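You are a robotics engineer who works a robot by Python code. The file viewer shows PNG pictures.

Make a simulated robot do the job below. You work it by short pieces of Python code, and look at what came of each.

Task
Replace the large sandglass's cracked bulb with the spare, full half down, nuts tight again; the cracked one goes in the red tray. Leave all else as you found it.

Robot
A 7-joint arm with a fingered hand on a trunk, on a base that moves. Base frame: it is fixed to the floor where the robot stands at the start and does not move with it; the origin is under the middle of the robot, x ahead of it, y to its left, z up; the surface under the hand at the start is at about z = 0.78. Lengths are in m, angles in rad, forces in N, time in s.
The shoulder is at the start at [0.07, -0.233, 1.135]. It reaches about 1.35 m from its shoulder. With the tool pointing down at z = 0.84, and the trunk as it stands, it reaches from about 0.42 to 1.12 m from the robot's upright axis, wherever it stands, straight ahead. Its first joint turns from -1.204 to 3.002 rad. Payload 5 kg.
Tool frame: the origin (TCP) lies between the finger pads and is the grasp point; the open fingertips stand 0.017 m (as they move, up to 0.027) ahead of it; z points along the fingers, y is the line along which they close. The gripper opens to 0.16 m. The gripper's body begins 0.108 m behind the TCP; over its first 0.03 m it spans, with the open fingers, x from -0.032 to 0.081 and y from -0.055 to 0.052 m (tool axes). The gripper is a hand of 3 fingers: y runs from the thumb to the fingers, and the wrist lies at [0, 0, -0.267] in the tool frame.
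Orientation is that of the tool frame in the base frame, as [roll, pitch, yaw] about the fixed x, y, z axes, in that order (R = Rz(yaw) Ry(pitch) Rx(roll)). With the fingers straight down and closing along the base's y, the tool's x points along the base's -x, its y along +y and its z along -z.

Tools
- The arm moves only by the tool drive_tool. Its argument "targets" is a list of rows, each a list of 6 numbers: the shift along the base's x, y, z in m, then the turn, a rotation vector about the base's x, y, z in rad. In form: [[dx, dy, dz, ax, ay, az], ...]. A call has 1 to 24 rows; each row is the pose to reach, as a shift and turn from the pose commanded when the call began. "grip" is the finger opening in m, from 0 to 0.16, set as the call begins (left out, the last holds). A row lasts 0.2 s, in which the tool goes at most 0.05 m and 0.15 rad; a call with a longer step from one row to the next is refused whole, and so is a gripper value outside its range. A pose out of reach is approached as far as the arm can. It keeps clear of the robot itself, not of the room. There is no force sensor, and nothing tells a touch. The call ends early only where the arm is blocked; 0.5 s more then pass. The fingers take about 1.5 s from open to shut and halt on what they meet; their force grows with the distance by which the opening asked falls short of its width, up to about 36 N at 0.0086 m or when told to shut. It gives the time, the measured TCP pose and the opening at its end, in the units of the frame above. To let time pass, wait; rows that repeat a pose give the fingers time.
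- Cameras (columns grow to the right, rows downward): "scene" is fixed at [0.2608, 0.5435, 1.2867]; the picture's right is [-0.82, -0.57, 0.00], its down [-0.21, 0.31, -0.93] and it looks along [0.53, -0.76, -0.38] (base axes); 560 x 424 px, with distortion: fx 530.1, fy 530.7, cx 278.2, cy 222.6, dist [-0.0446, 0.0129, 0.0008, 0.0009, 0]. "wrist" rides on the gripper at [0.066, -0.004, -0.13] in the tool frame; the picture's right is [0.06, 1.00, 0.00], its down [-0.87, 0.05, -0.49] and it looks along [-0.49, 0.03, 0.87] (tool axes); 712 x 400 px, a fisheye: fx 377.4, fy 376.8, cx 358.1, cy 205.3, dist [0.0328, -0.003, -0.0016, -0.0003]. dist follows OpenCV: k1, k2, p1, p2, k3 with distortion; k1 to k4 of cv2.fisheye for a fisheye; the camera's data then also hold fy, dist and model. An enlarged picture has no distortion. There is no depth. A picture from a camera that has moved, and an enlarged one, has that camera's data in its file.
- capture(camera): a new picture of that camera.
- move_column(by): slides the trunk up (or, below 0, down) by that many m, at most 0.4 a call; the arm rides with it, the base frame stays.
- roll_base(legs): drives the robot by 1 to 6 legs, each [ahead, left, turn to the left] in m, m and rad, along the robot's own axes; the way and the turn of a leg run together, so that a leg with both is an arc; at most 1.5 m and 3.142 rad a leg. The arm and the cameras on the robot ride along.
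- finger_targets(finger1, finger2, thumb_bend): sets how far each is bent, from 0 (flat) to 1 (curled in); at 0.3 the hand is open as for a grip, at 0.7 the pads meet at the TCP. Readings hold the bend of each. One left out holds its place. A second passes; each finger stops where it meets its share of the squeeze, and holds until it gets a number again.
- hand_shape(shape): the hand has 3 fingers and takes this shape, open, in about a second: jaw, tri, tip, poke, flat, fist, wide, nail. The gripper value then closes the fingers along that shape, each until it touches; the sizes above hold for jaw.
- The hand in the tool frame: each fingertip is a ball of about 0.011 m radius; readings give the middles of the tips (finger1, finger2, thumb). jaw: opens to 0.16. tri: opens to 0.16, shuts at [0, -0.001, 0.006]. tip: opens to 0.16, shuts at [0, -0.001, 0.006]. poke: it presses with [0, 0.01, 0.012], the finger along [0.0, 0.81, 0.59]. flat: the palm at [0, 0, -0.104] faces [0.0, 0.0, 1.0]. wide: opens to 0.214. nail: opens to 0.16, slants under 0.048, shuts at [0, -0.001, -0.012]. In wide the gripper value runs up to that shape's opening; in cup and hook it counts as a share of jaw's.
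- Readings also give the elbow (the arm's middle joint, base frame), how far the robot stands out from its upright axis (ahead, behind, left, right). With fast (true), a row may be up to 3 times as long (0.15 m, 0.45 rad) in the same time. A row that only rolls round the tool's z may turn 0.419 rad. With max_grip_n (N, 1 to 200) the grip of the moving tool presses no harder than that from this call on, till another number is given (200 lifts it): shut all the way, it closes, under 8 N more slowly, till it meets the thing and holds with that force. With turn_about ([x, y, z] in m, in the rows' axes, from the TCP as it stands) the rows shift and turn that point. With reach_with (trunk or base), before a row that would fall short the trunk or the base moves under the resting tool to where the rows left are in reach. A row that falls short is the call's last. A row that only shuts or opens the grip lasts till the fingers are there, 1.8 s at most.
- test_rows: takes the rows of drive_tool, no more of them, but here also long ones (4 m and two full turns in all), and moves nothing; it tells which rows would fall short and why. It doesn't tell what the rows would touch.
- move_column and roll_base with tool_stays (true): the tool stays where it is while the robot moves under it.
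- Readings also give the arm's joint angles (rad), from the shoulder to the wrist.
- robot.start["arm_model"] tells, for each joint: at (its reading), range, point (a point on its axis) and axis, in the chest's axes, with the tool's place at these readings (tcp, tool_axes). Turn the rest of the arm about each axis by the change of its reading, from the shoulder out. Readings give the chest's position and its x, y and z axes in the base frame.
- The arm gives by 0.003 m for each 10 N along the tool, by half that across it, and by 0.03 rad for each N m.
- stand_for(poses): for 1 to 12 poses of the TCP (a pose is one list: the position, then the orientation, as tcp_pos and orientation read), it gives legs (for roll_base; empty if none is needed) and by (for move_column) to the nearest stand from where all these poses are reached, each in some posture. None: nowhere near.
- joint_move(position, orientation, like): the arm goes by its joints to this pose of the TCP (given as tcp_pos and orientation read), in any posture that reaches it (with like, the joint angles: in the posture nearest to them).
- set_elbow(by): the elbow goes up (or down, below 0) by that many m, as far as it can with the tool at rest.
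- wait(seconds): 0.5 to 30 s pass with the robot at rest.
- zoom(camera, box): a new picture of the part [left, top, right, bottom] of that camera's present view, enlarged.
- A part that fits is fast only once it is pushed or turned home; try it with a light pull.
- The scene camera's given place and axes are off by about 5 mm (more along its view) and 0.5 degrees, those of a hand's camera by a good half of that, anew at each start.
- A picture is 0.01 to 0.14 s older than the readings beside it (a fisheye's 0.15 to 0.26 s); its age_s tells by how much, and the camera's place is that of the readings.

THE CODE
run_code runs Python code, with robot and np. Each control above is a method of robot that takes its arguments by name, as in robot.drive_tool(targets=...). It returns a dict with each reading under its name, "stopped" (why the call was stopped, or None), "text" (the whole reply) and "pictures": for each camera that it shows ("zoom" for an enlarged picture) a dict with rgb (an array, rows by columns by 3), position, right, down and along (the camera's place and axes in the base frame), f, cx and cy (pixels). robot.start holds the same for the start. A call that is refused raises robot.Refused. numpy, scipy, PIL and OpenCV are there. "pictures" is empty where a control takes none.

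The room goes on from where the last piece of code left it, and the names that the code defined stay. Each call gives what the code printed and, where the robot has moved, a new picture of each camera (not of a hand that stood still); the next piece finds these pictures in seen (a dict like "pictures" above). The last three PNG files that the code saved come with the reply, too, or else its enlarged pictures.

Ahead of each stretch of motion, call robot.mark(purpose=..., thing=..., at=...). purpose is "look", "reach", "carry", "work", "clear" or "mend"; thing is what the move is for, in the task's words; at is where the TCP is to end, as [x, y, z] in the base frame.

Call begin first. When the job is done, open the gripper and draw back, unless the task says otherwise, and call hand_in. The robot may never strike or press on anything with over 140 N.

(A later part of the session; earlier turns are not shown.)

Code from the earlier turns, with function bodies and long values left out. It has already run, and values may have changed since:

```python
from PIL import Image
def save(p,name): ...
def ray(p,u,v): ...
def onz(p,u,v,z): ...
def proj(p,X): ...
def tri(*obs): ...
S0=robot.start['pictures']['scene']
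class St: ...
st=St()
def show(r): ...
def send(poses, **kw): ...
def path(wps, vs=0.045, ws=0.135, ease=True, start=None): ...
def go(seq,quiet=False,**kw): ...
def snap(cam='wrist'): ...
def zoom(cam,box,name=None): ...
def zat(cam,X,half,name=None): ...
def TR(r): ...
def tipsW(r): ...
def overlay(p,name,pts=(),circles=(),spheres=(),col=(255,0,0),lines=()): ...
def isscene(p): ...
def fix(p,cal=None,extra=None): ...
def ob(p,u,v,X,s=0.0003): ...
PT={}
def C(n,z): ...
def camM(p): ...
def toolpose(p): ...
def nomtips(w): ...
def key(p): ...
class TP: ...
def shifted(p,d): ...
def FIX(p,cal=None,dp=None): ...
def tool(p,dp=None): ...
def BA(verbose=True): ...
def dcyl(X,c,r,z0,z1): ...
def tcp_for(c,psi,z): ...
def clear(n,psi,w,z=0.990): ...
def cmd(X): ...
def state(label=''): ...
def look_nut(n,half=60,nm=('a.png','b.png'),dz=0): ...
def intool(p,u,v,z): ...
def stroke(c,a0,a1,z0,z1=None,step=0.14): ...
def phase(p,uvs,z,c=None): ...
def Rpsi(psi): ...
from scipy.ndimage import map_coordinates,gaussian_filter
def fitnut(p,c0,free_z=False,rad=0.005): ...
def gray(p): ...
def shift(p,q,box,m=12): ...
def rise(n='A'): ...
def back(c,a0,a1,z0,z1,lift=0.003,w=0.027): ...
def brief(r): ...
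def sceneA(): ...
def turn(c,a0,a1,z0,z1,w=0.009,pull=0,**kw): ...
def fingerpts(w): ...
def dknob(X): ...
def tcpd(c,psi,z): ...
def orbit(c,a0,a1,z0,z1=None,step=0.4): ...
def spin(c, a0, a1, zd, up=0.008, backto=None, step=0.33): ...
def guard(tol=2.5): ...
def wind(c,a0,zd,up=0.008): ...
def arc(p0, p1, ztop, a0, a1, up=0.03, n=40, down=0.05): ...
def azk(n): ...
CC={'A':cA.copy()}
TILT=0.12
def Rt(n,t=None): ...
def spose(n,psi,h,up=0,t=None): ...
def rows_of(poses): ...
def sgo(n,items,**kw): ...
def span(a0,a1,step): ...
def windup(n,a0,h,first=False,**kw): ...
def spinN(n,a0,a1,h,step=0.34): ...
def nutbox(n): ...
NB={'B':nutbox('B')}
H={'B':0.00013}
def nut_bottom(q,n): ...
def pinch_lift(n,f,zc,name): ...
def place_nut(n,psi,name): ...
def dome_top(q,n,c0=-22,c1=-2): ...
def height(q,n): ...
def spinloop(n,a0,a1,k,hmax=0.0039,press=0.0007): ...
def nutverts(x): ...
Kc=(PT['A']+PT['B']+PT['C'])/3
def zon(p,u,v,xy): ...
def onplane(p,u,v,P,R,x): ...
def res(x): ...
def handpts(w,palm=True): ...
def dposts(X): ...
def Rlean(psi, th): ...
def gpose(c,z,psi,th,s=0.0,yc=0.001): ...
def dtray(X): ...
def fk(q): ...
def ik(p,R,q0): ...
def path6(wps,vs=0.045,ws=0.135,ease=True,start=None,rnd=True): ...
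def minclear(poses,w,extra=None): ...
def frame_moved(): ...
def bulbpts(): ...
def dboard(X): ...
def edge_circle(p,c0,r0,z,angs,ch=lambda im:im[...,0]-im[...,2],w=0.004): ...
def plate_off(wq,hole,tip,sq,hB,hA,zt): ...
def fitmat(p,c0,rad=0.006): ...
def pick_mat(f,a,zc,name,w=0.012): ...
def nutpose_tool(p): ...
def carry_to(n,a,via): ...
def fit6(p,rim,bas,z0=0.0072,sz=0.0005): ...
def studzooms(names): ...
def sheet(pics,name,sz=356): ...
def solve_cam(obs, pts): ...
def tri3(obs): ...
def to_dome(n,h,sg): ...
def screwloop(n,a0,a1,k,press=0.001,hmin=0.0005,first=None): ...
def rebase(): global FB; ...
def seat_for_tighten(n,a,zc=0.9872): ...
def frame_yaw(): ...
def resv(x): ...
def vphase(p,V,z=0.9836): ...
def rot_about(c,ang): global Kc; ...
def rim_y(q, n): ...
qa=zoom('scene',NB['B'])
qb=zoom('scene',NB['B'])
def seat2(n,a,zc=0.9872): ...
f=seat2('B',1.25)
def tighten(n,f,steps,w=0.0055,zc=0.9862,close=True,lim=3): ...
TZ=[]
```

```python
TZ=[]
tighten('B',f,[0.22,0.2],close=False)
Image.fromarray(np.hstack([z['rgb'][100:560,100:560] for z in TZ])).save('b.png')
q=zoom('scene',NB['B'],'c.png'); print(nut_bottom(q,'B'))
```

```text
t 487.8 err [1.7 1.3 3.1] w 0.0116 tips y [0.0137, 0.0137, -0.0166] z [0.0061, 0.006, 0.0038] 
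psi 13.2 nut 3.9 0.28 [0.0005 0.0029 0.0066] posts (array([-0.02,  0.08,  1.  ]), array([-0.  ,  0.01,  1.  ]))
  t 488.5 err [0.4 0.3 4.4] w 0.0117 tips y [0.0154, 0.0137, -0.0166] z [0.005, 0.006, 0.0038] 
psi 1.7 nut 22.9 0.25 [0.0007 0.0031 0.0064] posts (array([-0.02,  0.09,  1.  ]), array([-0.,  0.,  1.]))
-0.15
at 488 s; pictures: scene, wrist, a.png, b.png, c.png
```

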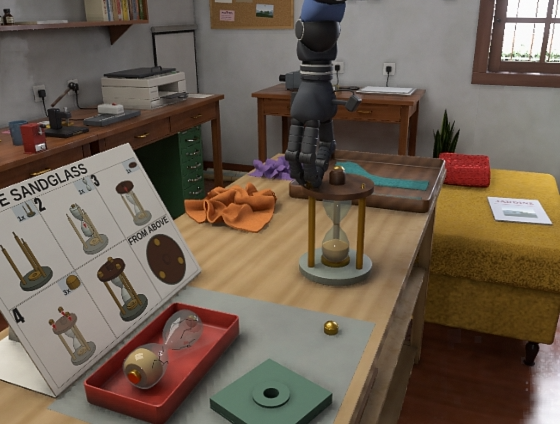

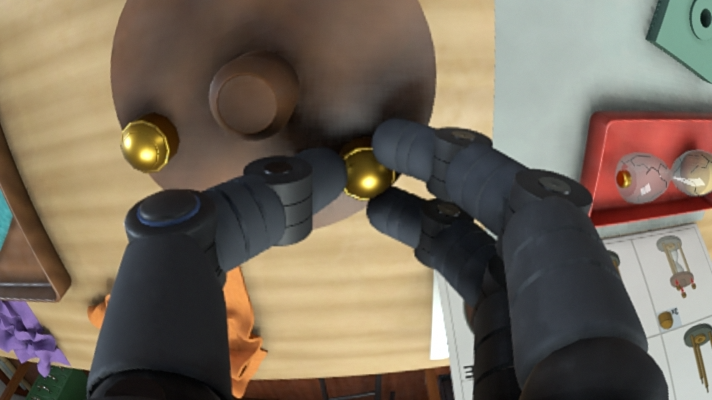

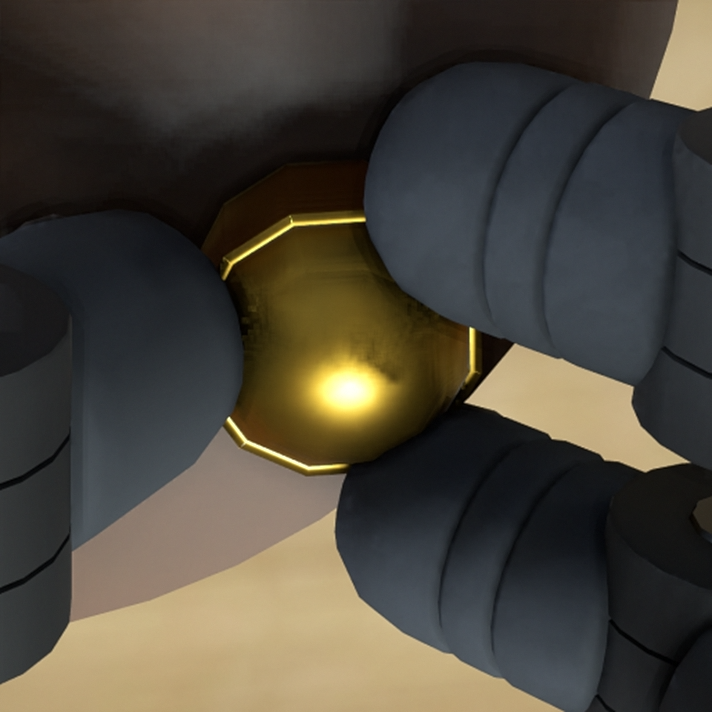

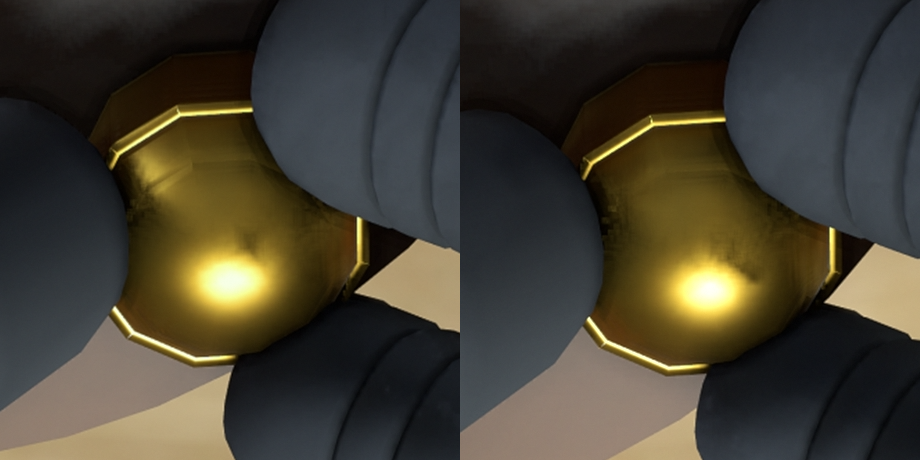

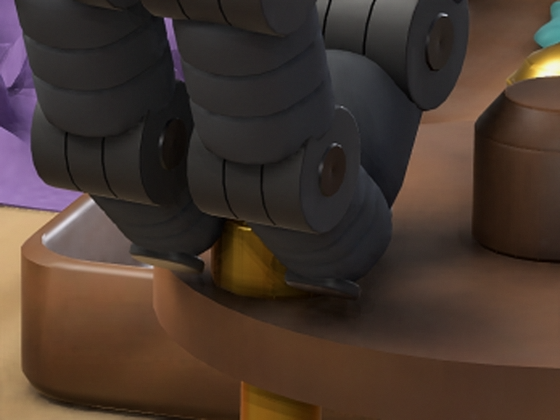

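```python
def repinch(n,a,zc=0.9892):
    a0=st.psi
    seq=[(tcp_for(CC[n],a0,0.9895),a0)]+[(tcp_for(CC[n],x,0.991),x) for x in span(a0,a-0.08,0.3)]+[(tcp_for(CC[n],a,zc),a)]*2
    brief(go(seq,quiet=True,grip=0.025,fast=True)); 
    zz=zat('wrist',C(n,0.9836),70,'a.png'); f=fitnut(zz,C(n,0.9836),rad=0.005); print(f); return f
f=repinch('B',1.25); guard()
q=zoom('scene',NB['B'],'c.png'); print(nut_bottom(q,'B'))
```

```text
t 490.0 err [-0.2  1.3  2.7] w 0.0246 tips y [0.0226, 0.0222, -0.0245] z [0.0073, 0.0064, 0.0055] 
{'c': array([ 0.7627, -0.2948,  0.9836]), 'ph': 29.5, 'score': 0.52, 't': array([0.0006, 0.0002, 0.0069])}
frame [-0.03  0.03  1.  ] 
-0.2
at 490 s; pictures: scene, wrist, a.png, c.png
```

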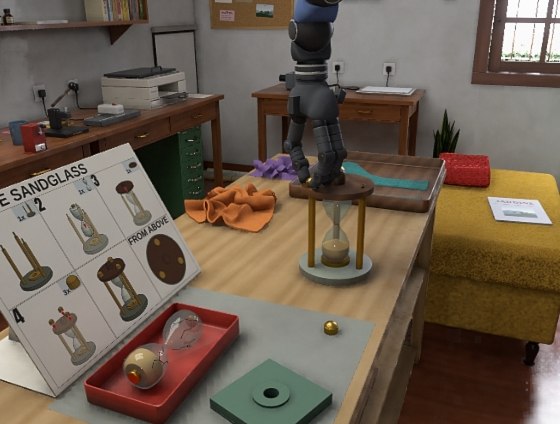

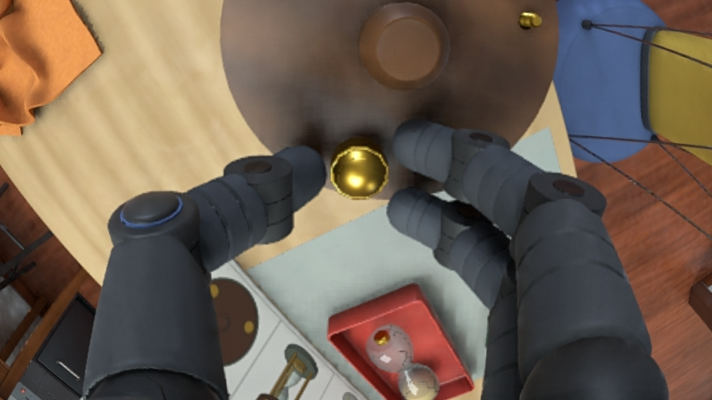

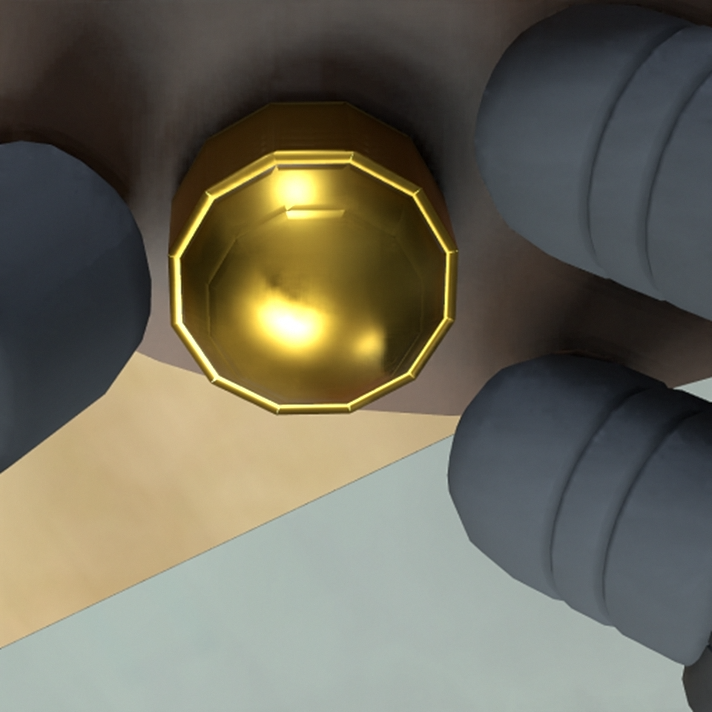

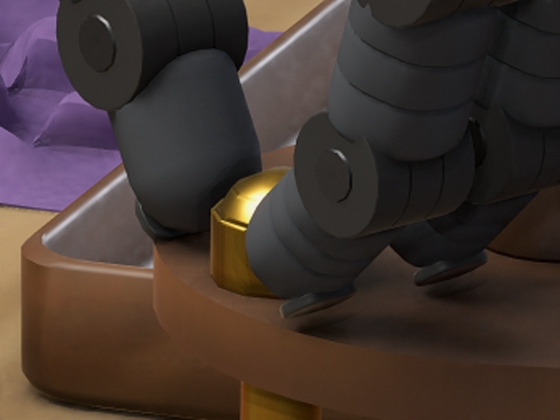

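```python
TZ=[]
tighten('B',f,[0.25,0.25,0.25,0.23,0.22])
Image.fromarray(np.hstack([z['rgb'][100:560,130:530] for z in TZ])).save('b.png')
q=zoom('scene',NB['B'],'c.png'); print(nut_bottom(q,'B'))
```

```text
t 491.9 err [ 0.6 -0.   8.1] w 0.0129 tips y [0.0074, 0.0158, -0.0139] z [0.0031, 0.0058, 0.0026] 
psi 57.3 nut 17.7 0.08 [0.0023 0.0045 0.0093] posts (array([-0.74,  0.15,  0.99]), array([-0.66, -1.14,  0.99]))
  t 493.3 err [-0.2  0.3  7.2] w 0.0133 tips y [0.0074, 0.0158, -0.014] z [0.0031, 0.0058, 0.0025] 
psi 43.0 nut 12.9 0.09 [0.0029 0.0035 0.0092] posts (array([-0.62,  0.16,  0.99]), array([-0.5 , -0.83,  0.98]))
  t 494.4 err [-0.6  1.9  7.4] w 0.0134 tips y [0.0074, 0.0158, -0.014] z [0.0031, 0.0058, 0.0025] 
psi 28.6 nut 25.4 0.17 [-0.0018  0.0036  0.0091] posts (array([-0.81,  0.17,  0.99]), array([-0.76, -1.27,  0.99]))
  t 495.3 err [-2.6  1.4  6.9] w 0.0133 tips y [0.0074, 0.0158, -0.014] z [0.0031, 0.0058, 0.0025] 
psi 15.5 nut 13.0 0.16 [-0.0018  0.0036  0.0092] posts (array([-0.58,  0.18,  0.99]), array([-0.45, -0.97,  0.98]))
  t 496.4 err [-1.1  2.3  6.7] w 0.0133 tips y [0.0077, 0.0181, -0.0149] z [0.0028, 0.0064, 0.003] 
psi 2.9 nut 9.2 0.12 [-0.0018  0.0032  0.0093] posts (array([-5.11,  1.08,  0.99]), array([-5.01,  7.35,  0.98]))
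frame follows
-0.65
at 496 s; pictures: scene, wrist, a.png, b.png, c.png
```

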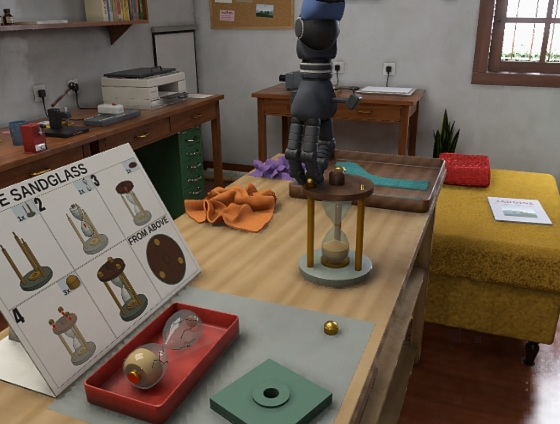

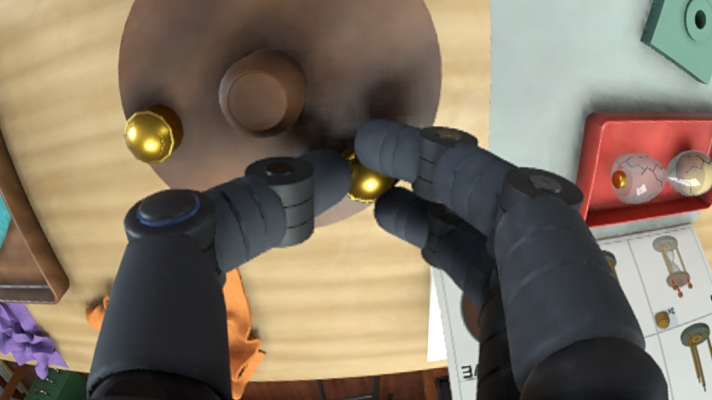

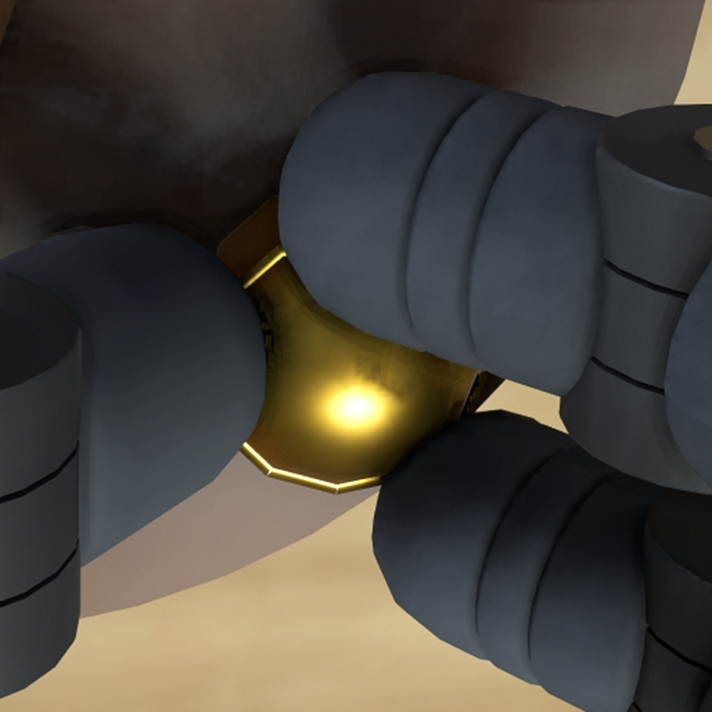

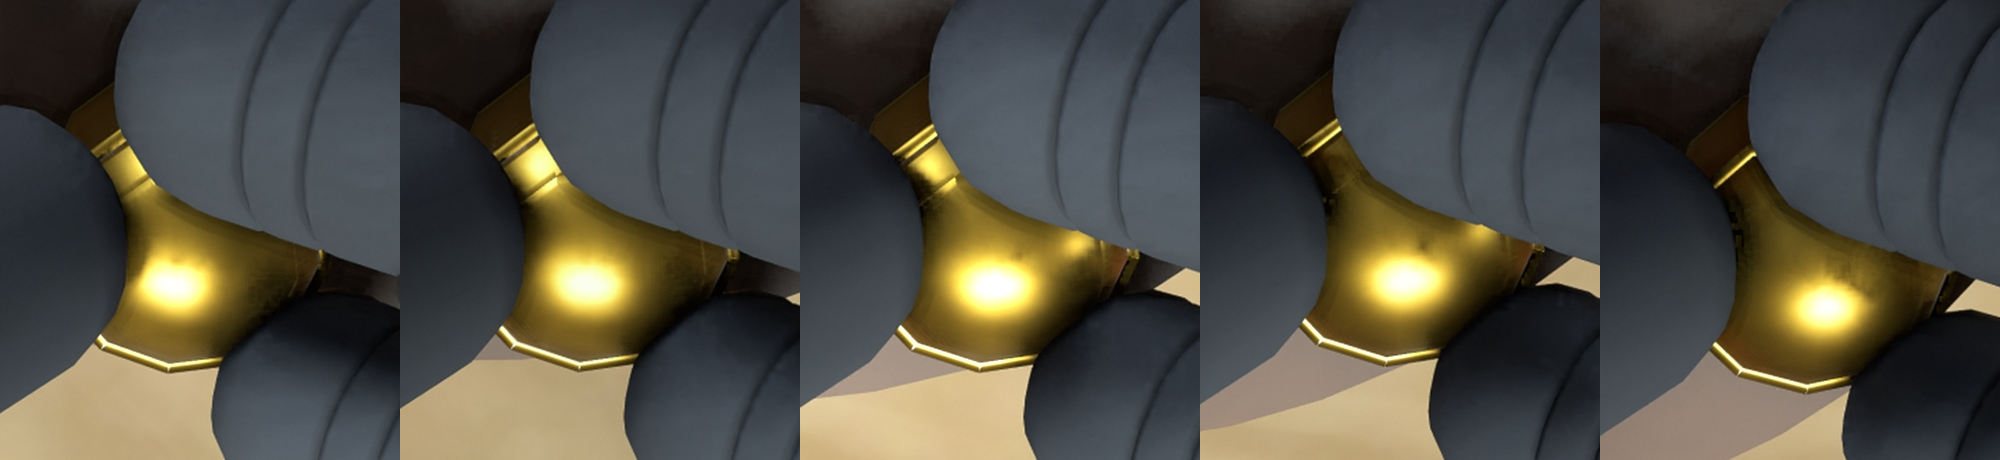

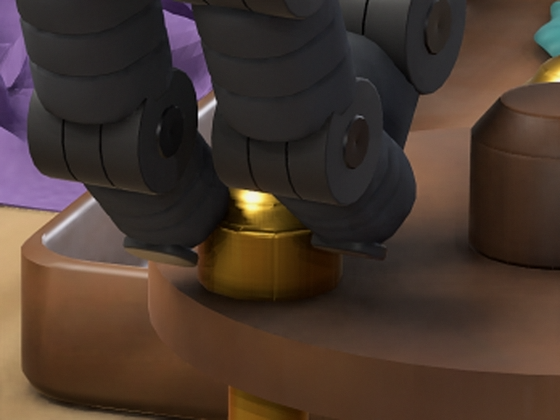

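```python
n='B'; a0=st.psi; a=0.8
CC['B'][:2]=[0.7630,-0.2925]
seq=[(tcp_for(CC[n],a0,0.9915),a0),(tcp_for(CC[n],a0+0.05,0.9935),a0+0.05)]+[(tcp_for(CC[n],x,0.993),x) for x in span(a0+0.05,a-0.08,0.3)]+[(tcp_for(CC[n],a,0.9895),a)]*2
brief(go(seq,quiet=True,grip=0.028,fast=True))
zz=zat('wrist',C(n,0.9836),70,'a.png'); f=fitnut(zz,C(n,0.9836),rad=0.007); print(f); print(frame_moved(),frame_yaw())
q=zoom('scene',NB['B'],'c.png'); print(nut_bottom(q,'B'))
```

```text
t 498.1 err [-0.7  1.8  2.1] w 0.0284 tips y [0.0252, 0.0243, -0.0264] z [0.0055, 0.0056, 0.0049] 
{'c': array([ 0.7631, -0.2895,  0.9836]), 'ph': 3.4, 'score': 0.57, 't': array([-0.0015,  0.0027,  0.0086])}
[-2.27  5.73  0.98] (array([-7.34,  0.81,  0.98]), array([-7.76,  9.59,  0.97]))
1.55
at 498 s; pictures: scene, wrist, a.png, c.png
```

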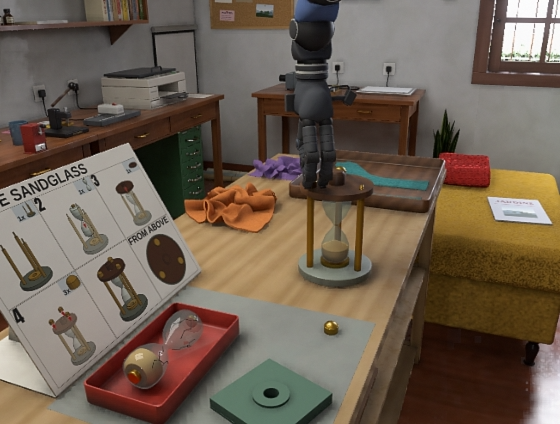

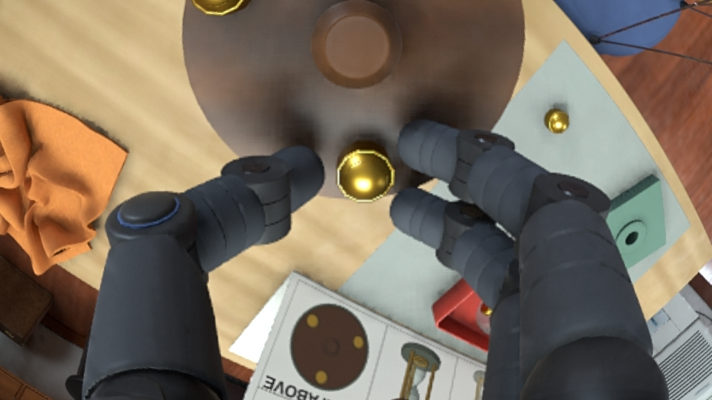

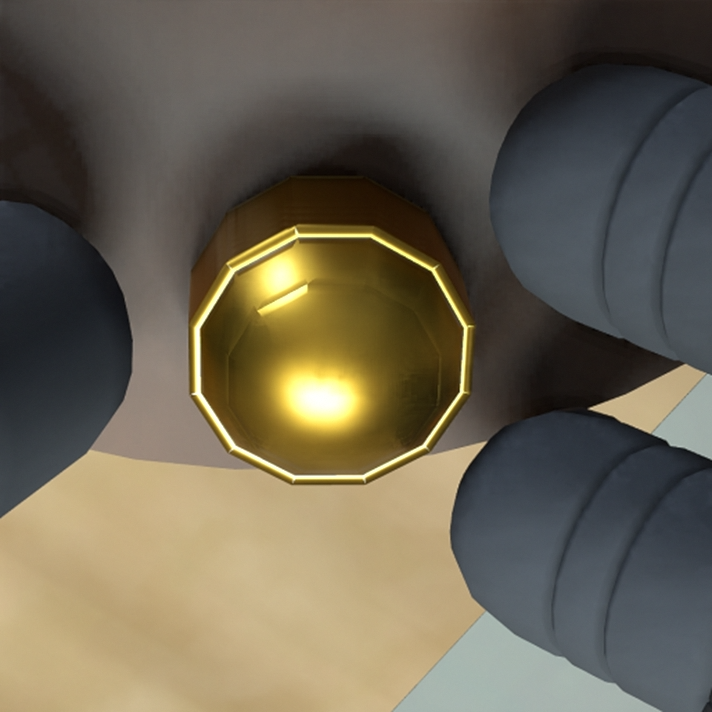

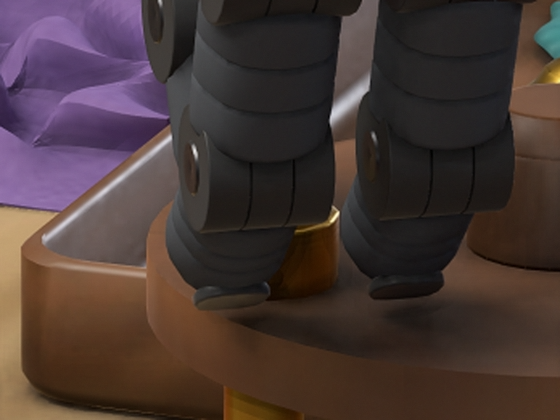

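```python
cn=st.p+st.R.apply(f['t']); CC['B'][:2]=cn[:2]; print(cn)
rebase(); PT['B'][:2]=[0.7625,-0.2882]
s=(tcp_for(CC['B'],st.psi,0.9870),st.psi); brief(go([s],quiet=True)); brief(go([s,s],quiet=True,grip=0.0065))
TZ=[]
tighten('B',f,[0.13,0.13,0.13],close=False)
Image.fromarray(np.hstack([z['rgb'][100:560,130:530] for z in TZ])).save('b.png')
```

```text
[ 0.7635 -0.2909  0.981 ]
  t 498.6 err [-0.6  1.5  3.2] w 0.0283 tips y [0.0252, 0.0243, -0.0264] z [0.0055, 0.0056, 0.0049] 
  t 499.8 err [-0.5  0.6  3.8] w 0.0166 tips y [0.0127, 0.015, -0.0145] z [0.0037, 0.0041, 0.0022] 
  t 500.9 err [-1.3  0.5  6.1] w 0.0148 tips y [0.0115, 0.0147, -0.0128] z [0.0033, 0.0043, 0.0016] 
psi 38.4 nut 1.1 0.2 [-0.0007  0.0037  0.008 ] posts (array([0.94, 1.92, 0.99]), array([1.47, 0.43, 0.98]))
  t 501.9 err [-1.1  0.8  5.8] w 0.0156 tips y [0.0119, 0.0162, -0.0157] z [0.0042, 0.0049, 0.0034] 
psi 30.9 nut 1.4 0.24 [-0.0006  0.0032  0.0091] posts (array([0.93, 1.91, 0.99]), array([1.37, 0.59, 0.98]))
  t 502.8 err [-0.5  2.1  6.1] w 0.0148 tips y [0.0119, 0.0162, -0.0174] z [0.0042, 0.0049, 0.0037] 
psi 23.5 nut 25.8 0.28 [0.0005 0.0034 0.008 ] posts (array([0.93, 1.92, 0.99]), array([1.36, 0.6 , 0.98]))
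at 503 s; pictures: scene, wrist, a.png, b.png
```

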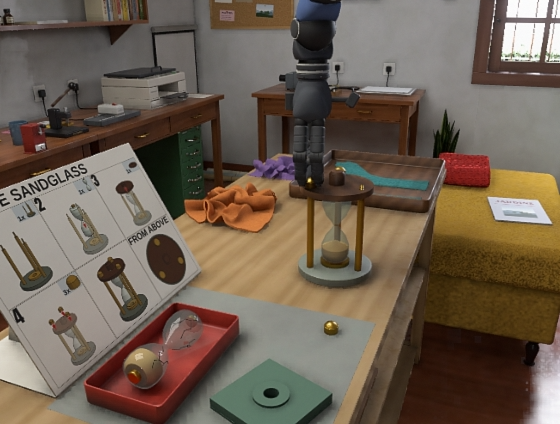

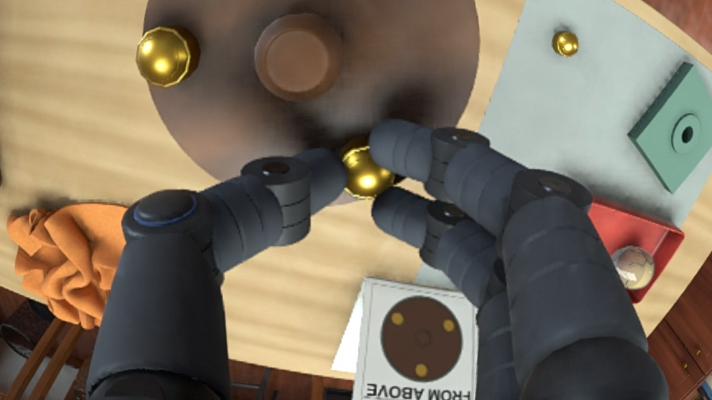

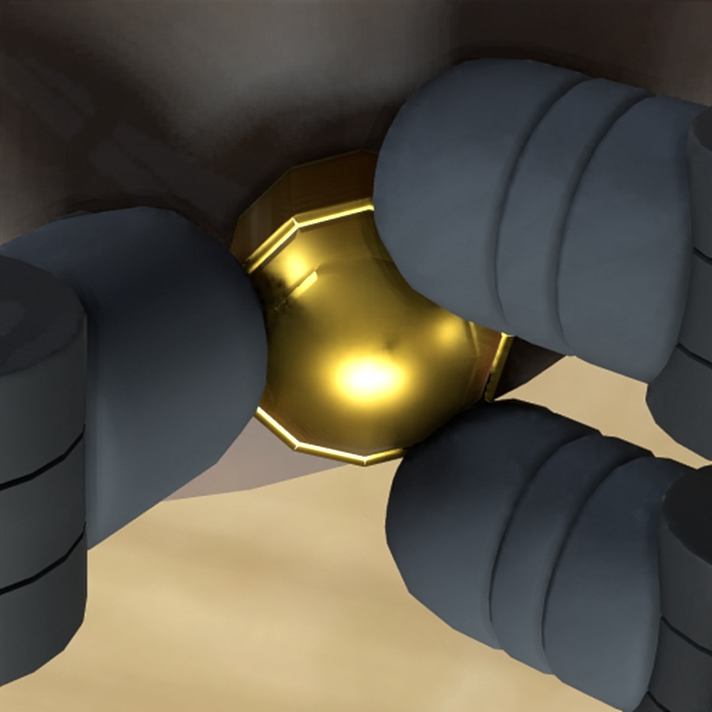

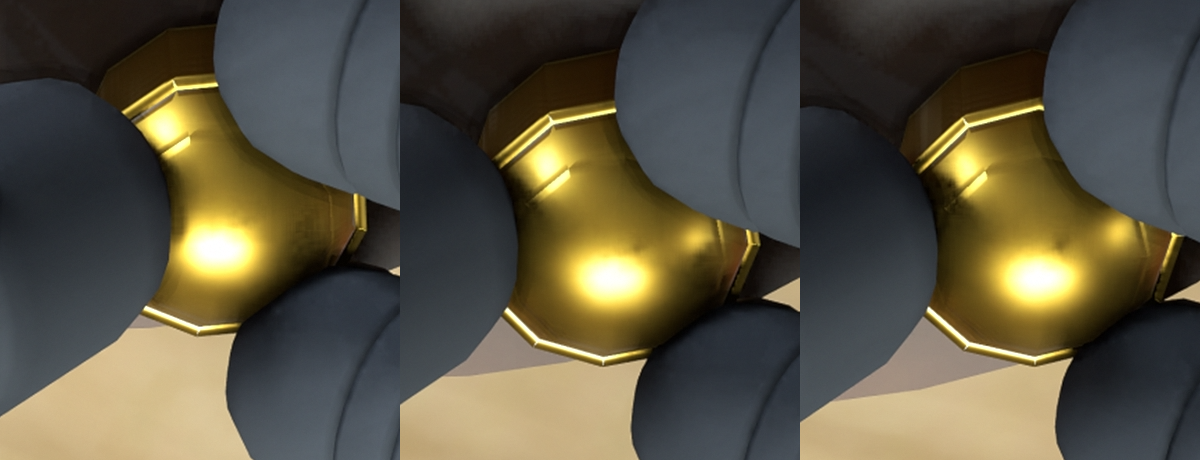

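```python
TZ=[]
tighten('B',f,[0.12,0.12],close=False)
Image.fromarray(np.hstack([z['rgb'][100:560,130:530] for z in TZ])).save('b.png')
```

```text
t 503.4 err [-0.4  2.   6.2] w 0.0148 tips y [0.0119, 0.0174, -0.0174] z [0.0042, 0.0064, 0.0037] 
psi 16.6 nut 22.5 0.26 [0.0005 0.0029 0.0084] posts (array([0.93, 1.92, 0.99]), array([1.36, 0.59, 0.98]))
  t 504.4 err [-0.3  2.1  6.1] w 0.0148 tips y [0.0119, 0.0174, -0.0174] z [0.0042, 0.0064, 0.0037] 
psi 9.7 nut 19.1 0.26 [-0.0001  0.0031  0.0094] posts (array([-0.13,  2.03,  0.99]), array([0.22, 1.17, 0.99]))
at 504 s; pictures: scene, wrist, a.png, b.png
```

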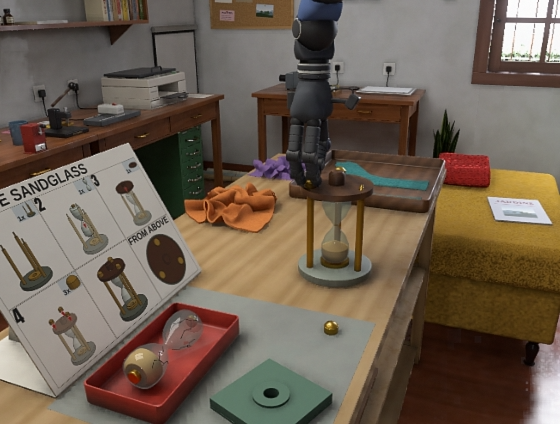

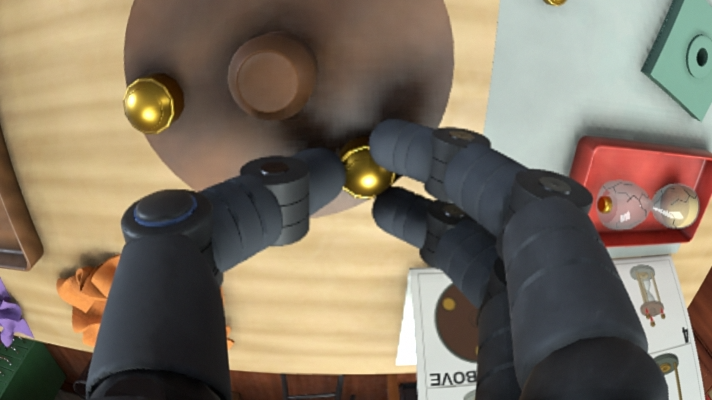

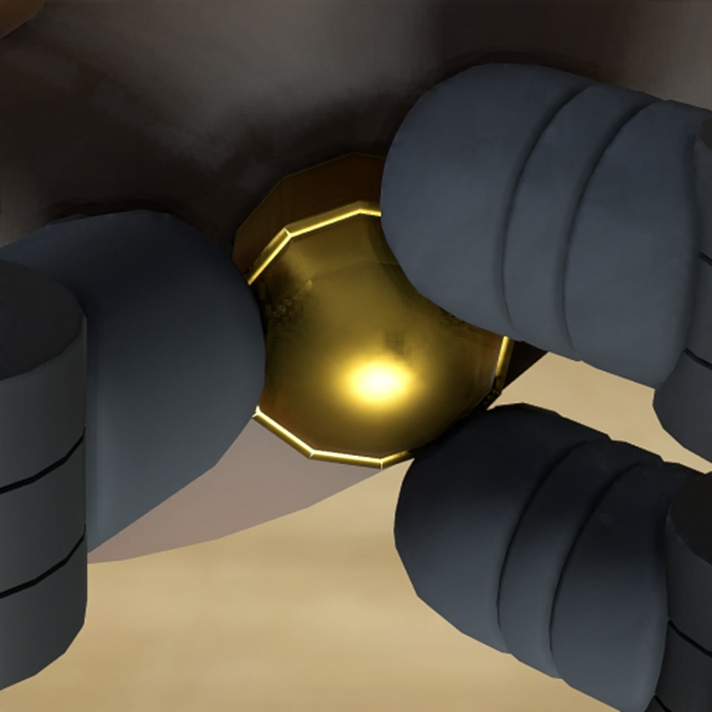

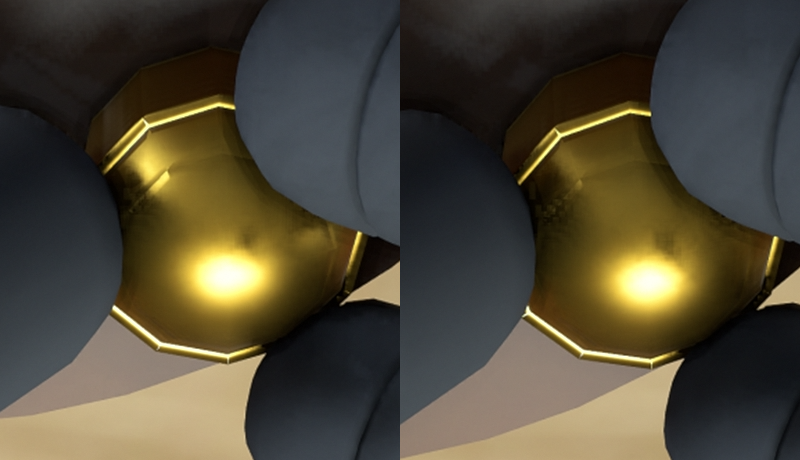

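```python
TZ=[]
tighten('B',f,[0.12],close=False)
V=state()
```

```text
t 505.1 err [-0.3  1.2  6.8] w 0.0165 tips y [0.0119, 0.0183, -0.0188] z [0.0042, 0.0048, 0.0036] 
psi 2.9 nut 18.0 0.25 [0.0001 0.0033 0.0077] posts (array([-0.4 ,  2.  ,  0.99]), array([-0.02,  1.16,  1.  ]))
 pose [ 0.7623 -0.2915  0.9912] err mm [-1.3  1.5  5. ] rot [-0.0011  0.0009  0.0088]
at 505 s; pictures: scene, wrist, a.png
```

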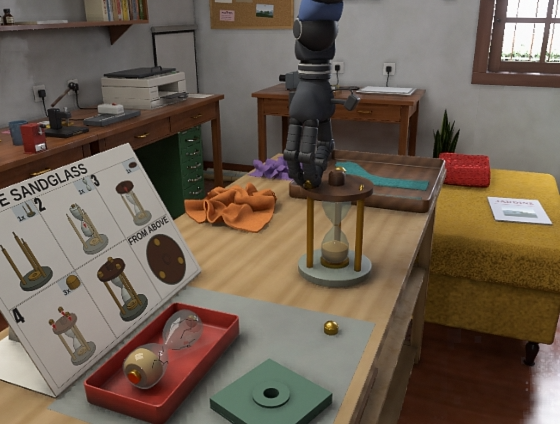

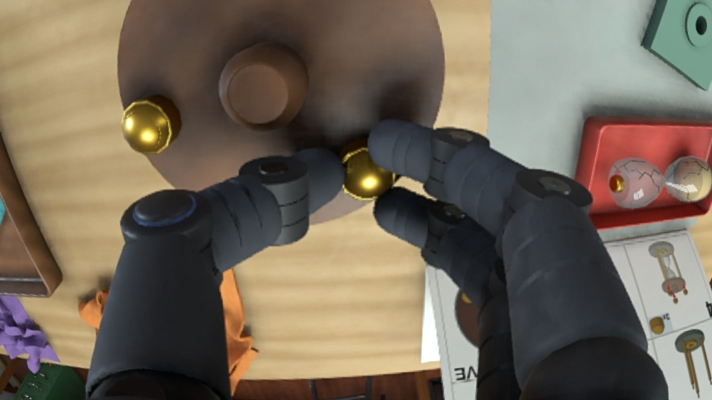

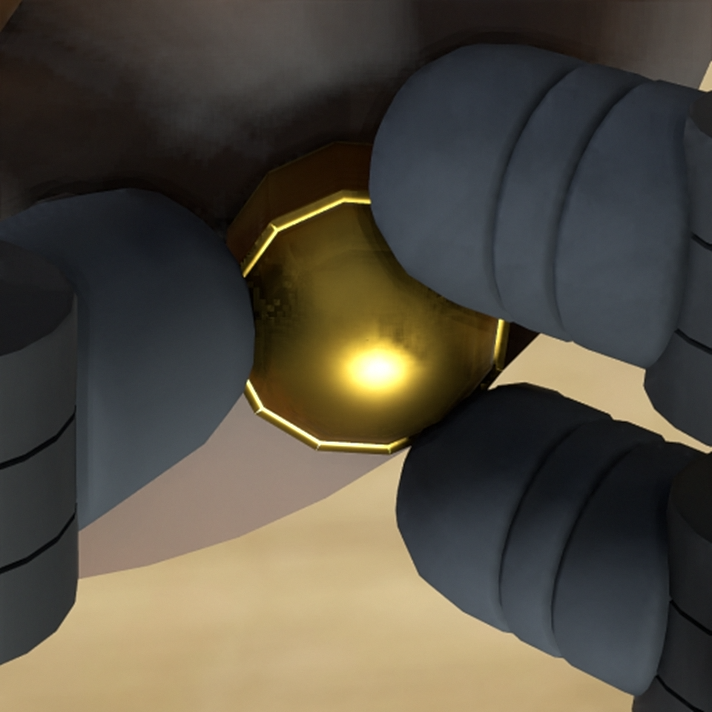

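```python
robot.mark(purpose='clear',thing='second nut',at=[0.762,-0.29,1.03])
a=st.psi
p0=tcp_for(CC['B'],a,0.9905)
go([(p0,a),(p0+[0,0,0.004],a)],quiet=True,grip=0.029)
NA_=np.array([0.628,-0.134,0.7914])
tg=tcp_for(NA_,0,0.825)-np.array([-0.002,0.001,0.002])
robot.mark(purpose='reach',thing='third nut',at=[float(x) for x in tg])
wp=[(p0+[0,0.003,0.035],a),((0.73,-0.235,1.035),0.02),((0.67,-0.165,0.99),0),((0.637,-0.14,0.92),0),(tg+[0,0,0.04],0),(tg,0)]
seq=path(wp); seq.append(seq[-1]); print(len(seq)); r=go(seq)
zw_=zat('wrist',NA_,70,'a.png'); f=fitmat(zw_,NA_,0.01); print(f)
```

```text
11
t 508.5 tcp [0.6295, -0.1366, 0.8279] err mm [-0.5  0.5  4.9] rot err [ 0.001 -0.001  0.005] psi 0.0 w 0.0284 stop None
   j [2.086, 0.588, -2.128, 2.159, -1.103, 0.213, 1.501] tips [[0.0152, 0.0247, 0.006], [-0.0144, 0.0238, 0.0075], [-0.0001, -0.0265, 0.0044]]
{'c': array([ 0.6241, -0.1318,  0.7914]), 'ph': 23.3, 'score': 0.67, 't': array([0.005 , 0.0027, 0.0348])}
at 509 s; pictures: scene, wrist, a.png
```

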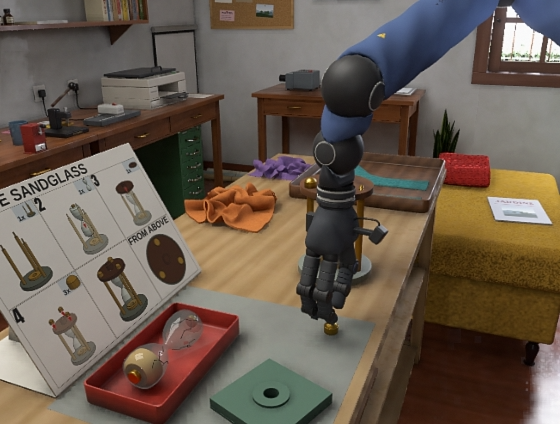

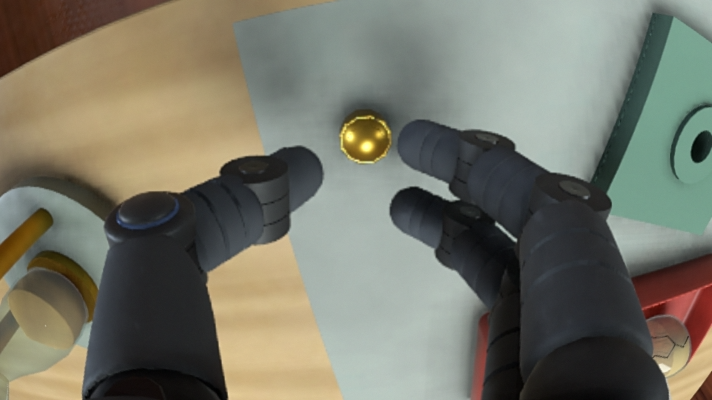

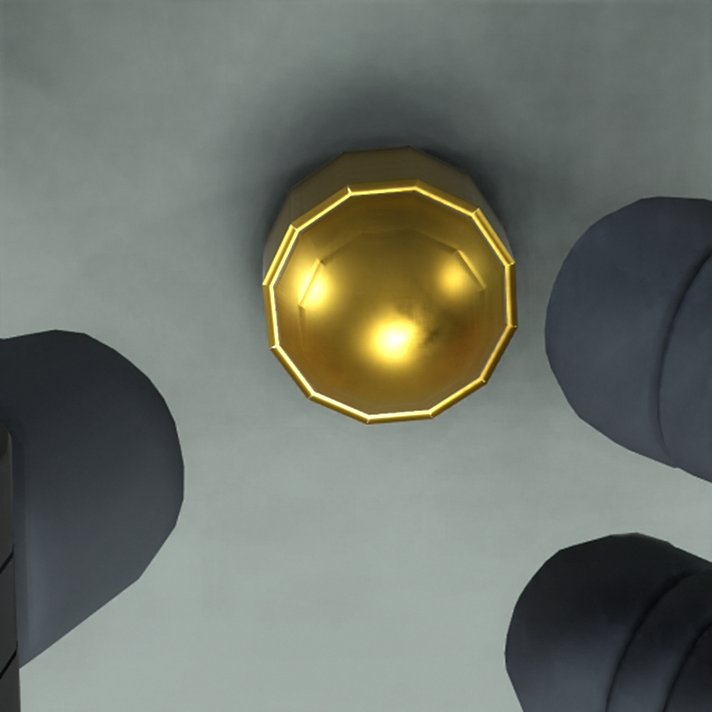

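```python
cn=st.p+st.R.apply(f['t']); s=(tcp_for(cn,0,0.7950),0)
seq=[(tcp_for(cn,0,0.808),0),s,s]; brief(go(seq,quiet=True))
zw_=zat('wrist',f['c'],70,'a.png'); g=fitmat(zw_,f['c'],0.004); print(g)
```

```text
t 509.3 err [0.4 0.3 5. ] w 0.0288 tips y [0.0247, 0.0238, -0.0265] z [0.006, 0.0075, 0.0044] 
{'c': array([ 0.6266, -0.1329,  0.7914]), 'ph': 23.3, 'score': 0.71, 't': array([-0.0009,  0.0023,  0.0093])}
at 509 s; pictures: scene, wrist, a.png
```

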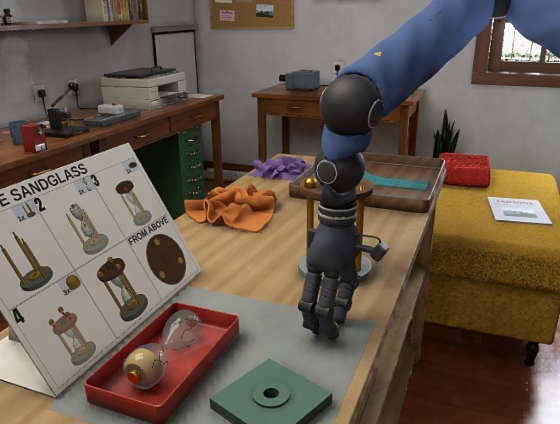

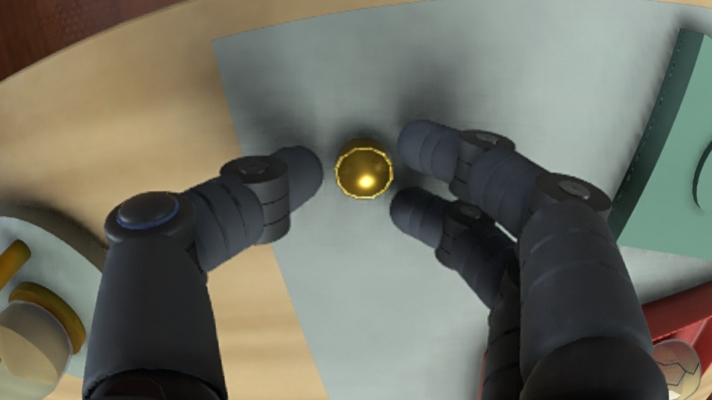

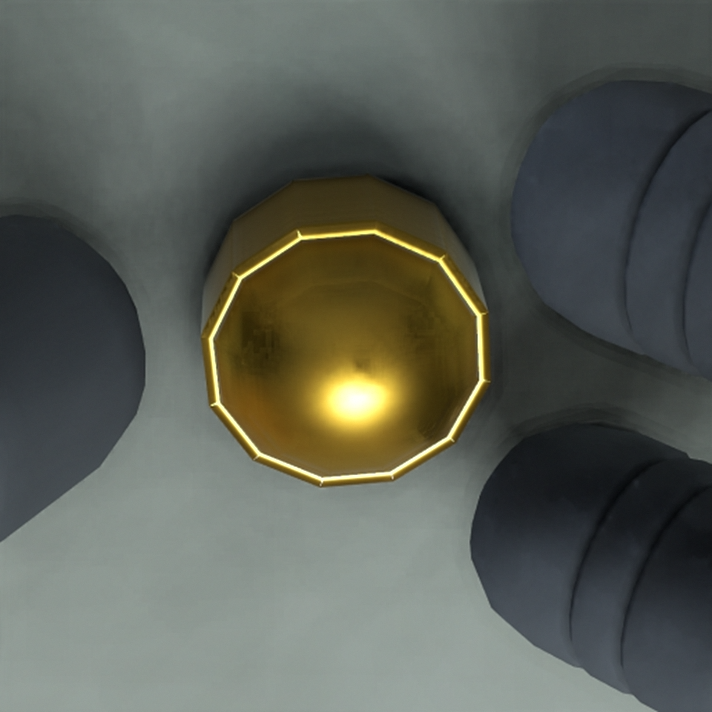

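```python
s=(np.r_[st.p[:2]+[0.0003,0.0002],0.7930],0)
brief(go([s,s],quiet=True,grip=0.012))
robot.mark(purpose='carry',thing='third nut',at=[0.674,-0.33,0.994])
s2=(s[0]+[0,0,0.014],0); brief(go([(s[0]+[0,0,0.005],0),s2,s2],quiet=True))
zw_=zoom('wrist',[320,125,420,225],'a.png')
zs_=zoom('scene',[295,150,385,217],'c.png')
```

```text
t 510.1 err [ 0.7 -0.2  6.4] w 0.016 tips y [0.017, 0.0174, -0.0235] z [0.0058, 0.0077, 0.0058] 
  t 511.2 err [0.4 2.1 1.4] w 0.0143 tips y [0.0143, 0.0142, -0.0191] z [0.0059, 0.0059, 0.0044]
at 511 s; pictures: scene, wrist, a.png, c.png
```

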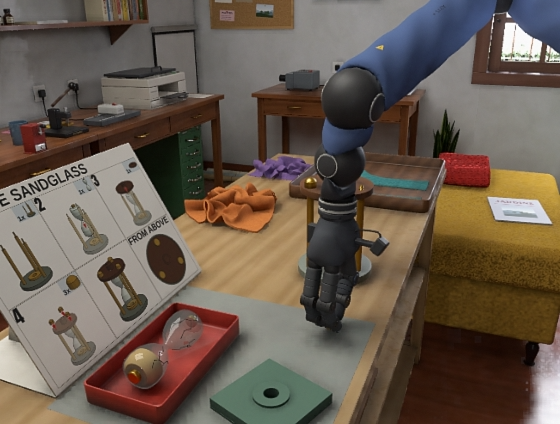

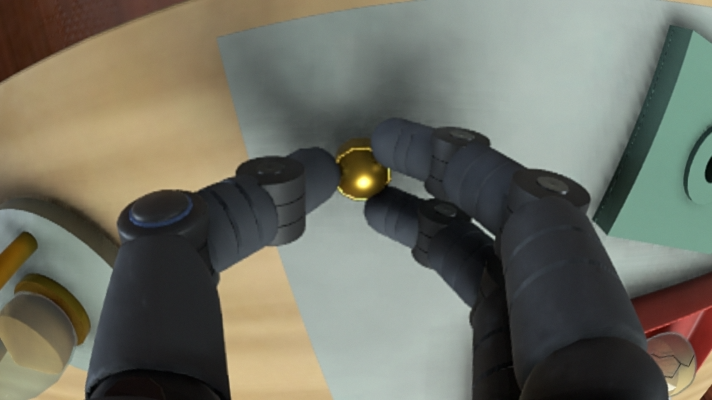

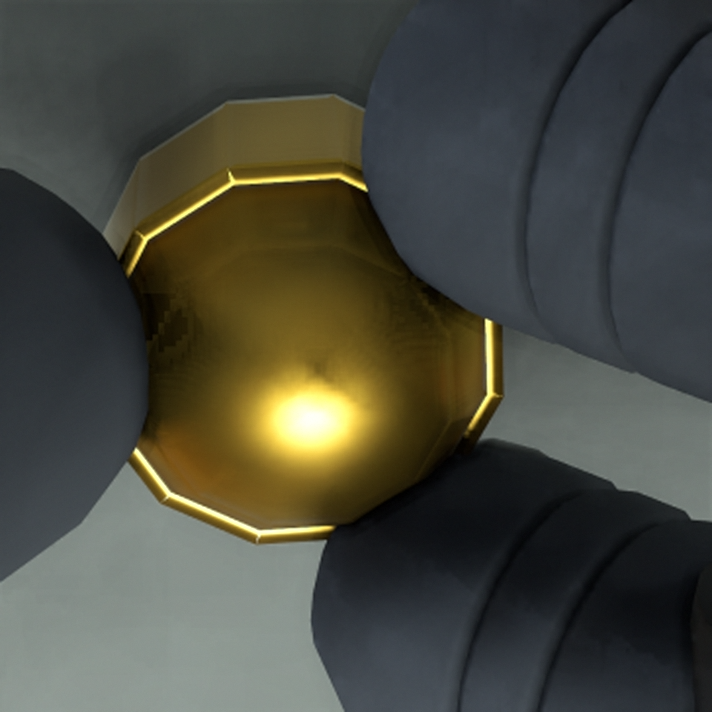

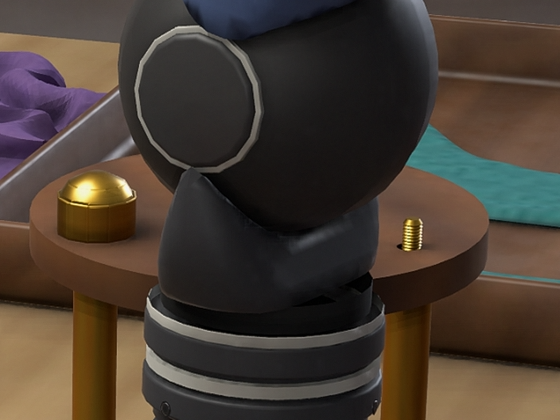

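```python
XA=onz(FIX(zs_),413,220.5,0.98); print(XA,np.linalg.norm((XA-PT['B'])[:2]))
PT['A'][:2]=XA[:2]
dv=(PT['B']-PT['A'])[:2]; nrm=np.array([dv[1],-dv[0]])/np.linalg.norm(dv); mid=(PT['A']+PT['B'])[:2]/2
Kc[:2]=mid+nrm*0.028; PT['C'][:2]=mid+nrm*0.084; print(Kc,PT['C'],np.degrees(azk('A')))
robot.mark(purpose='carry',thing='third nut',at=[float(x) for x in tcp_for(PT['A'],1.0,1.034)])
r=carry_to('A',1.0,[(st.p+[0.002,0,0.06],0.1),(st.p+[0.008,-0.015,0.17],0.4),((0.648,-0.21,1.04),0.7)])
zw_=zoom('wrist',[320,115,420,215],'a.png')
zs_=zoom('scene',[330,145,390,200],'b.png')
```

```text
[ 0.6741 -0.3267  0.98  ] 0.09638836048119269
[ 0.7295 -0.3331  0.9874] [ 0.7519 -0.3845  0.9875] -6.609523807527984
t 514.5 tcp [0.6773, -0.3281, 1.035] err mm [0.4 1.6 3. ] rot err [ 0.001 -0.002 -0.   ] psi 1.0 w 0.0142 stop None
   j [2.471, 0.784, -2.274, 1.957, -1.346, 0.572, 0.014] tips [[0.0149, 0.014, 0.0047], [-0.016, 0.0135, 0.0059], [-0.0007, -0.0201, 0.0041]]
at 514 s; pictures: scene, wrist, a.png, b.png
```

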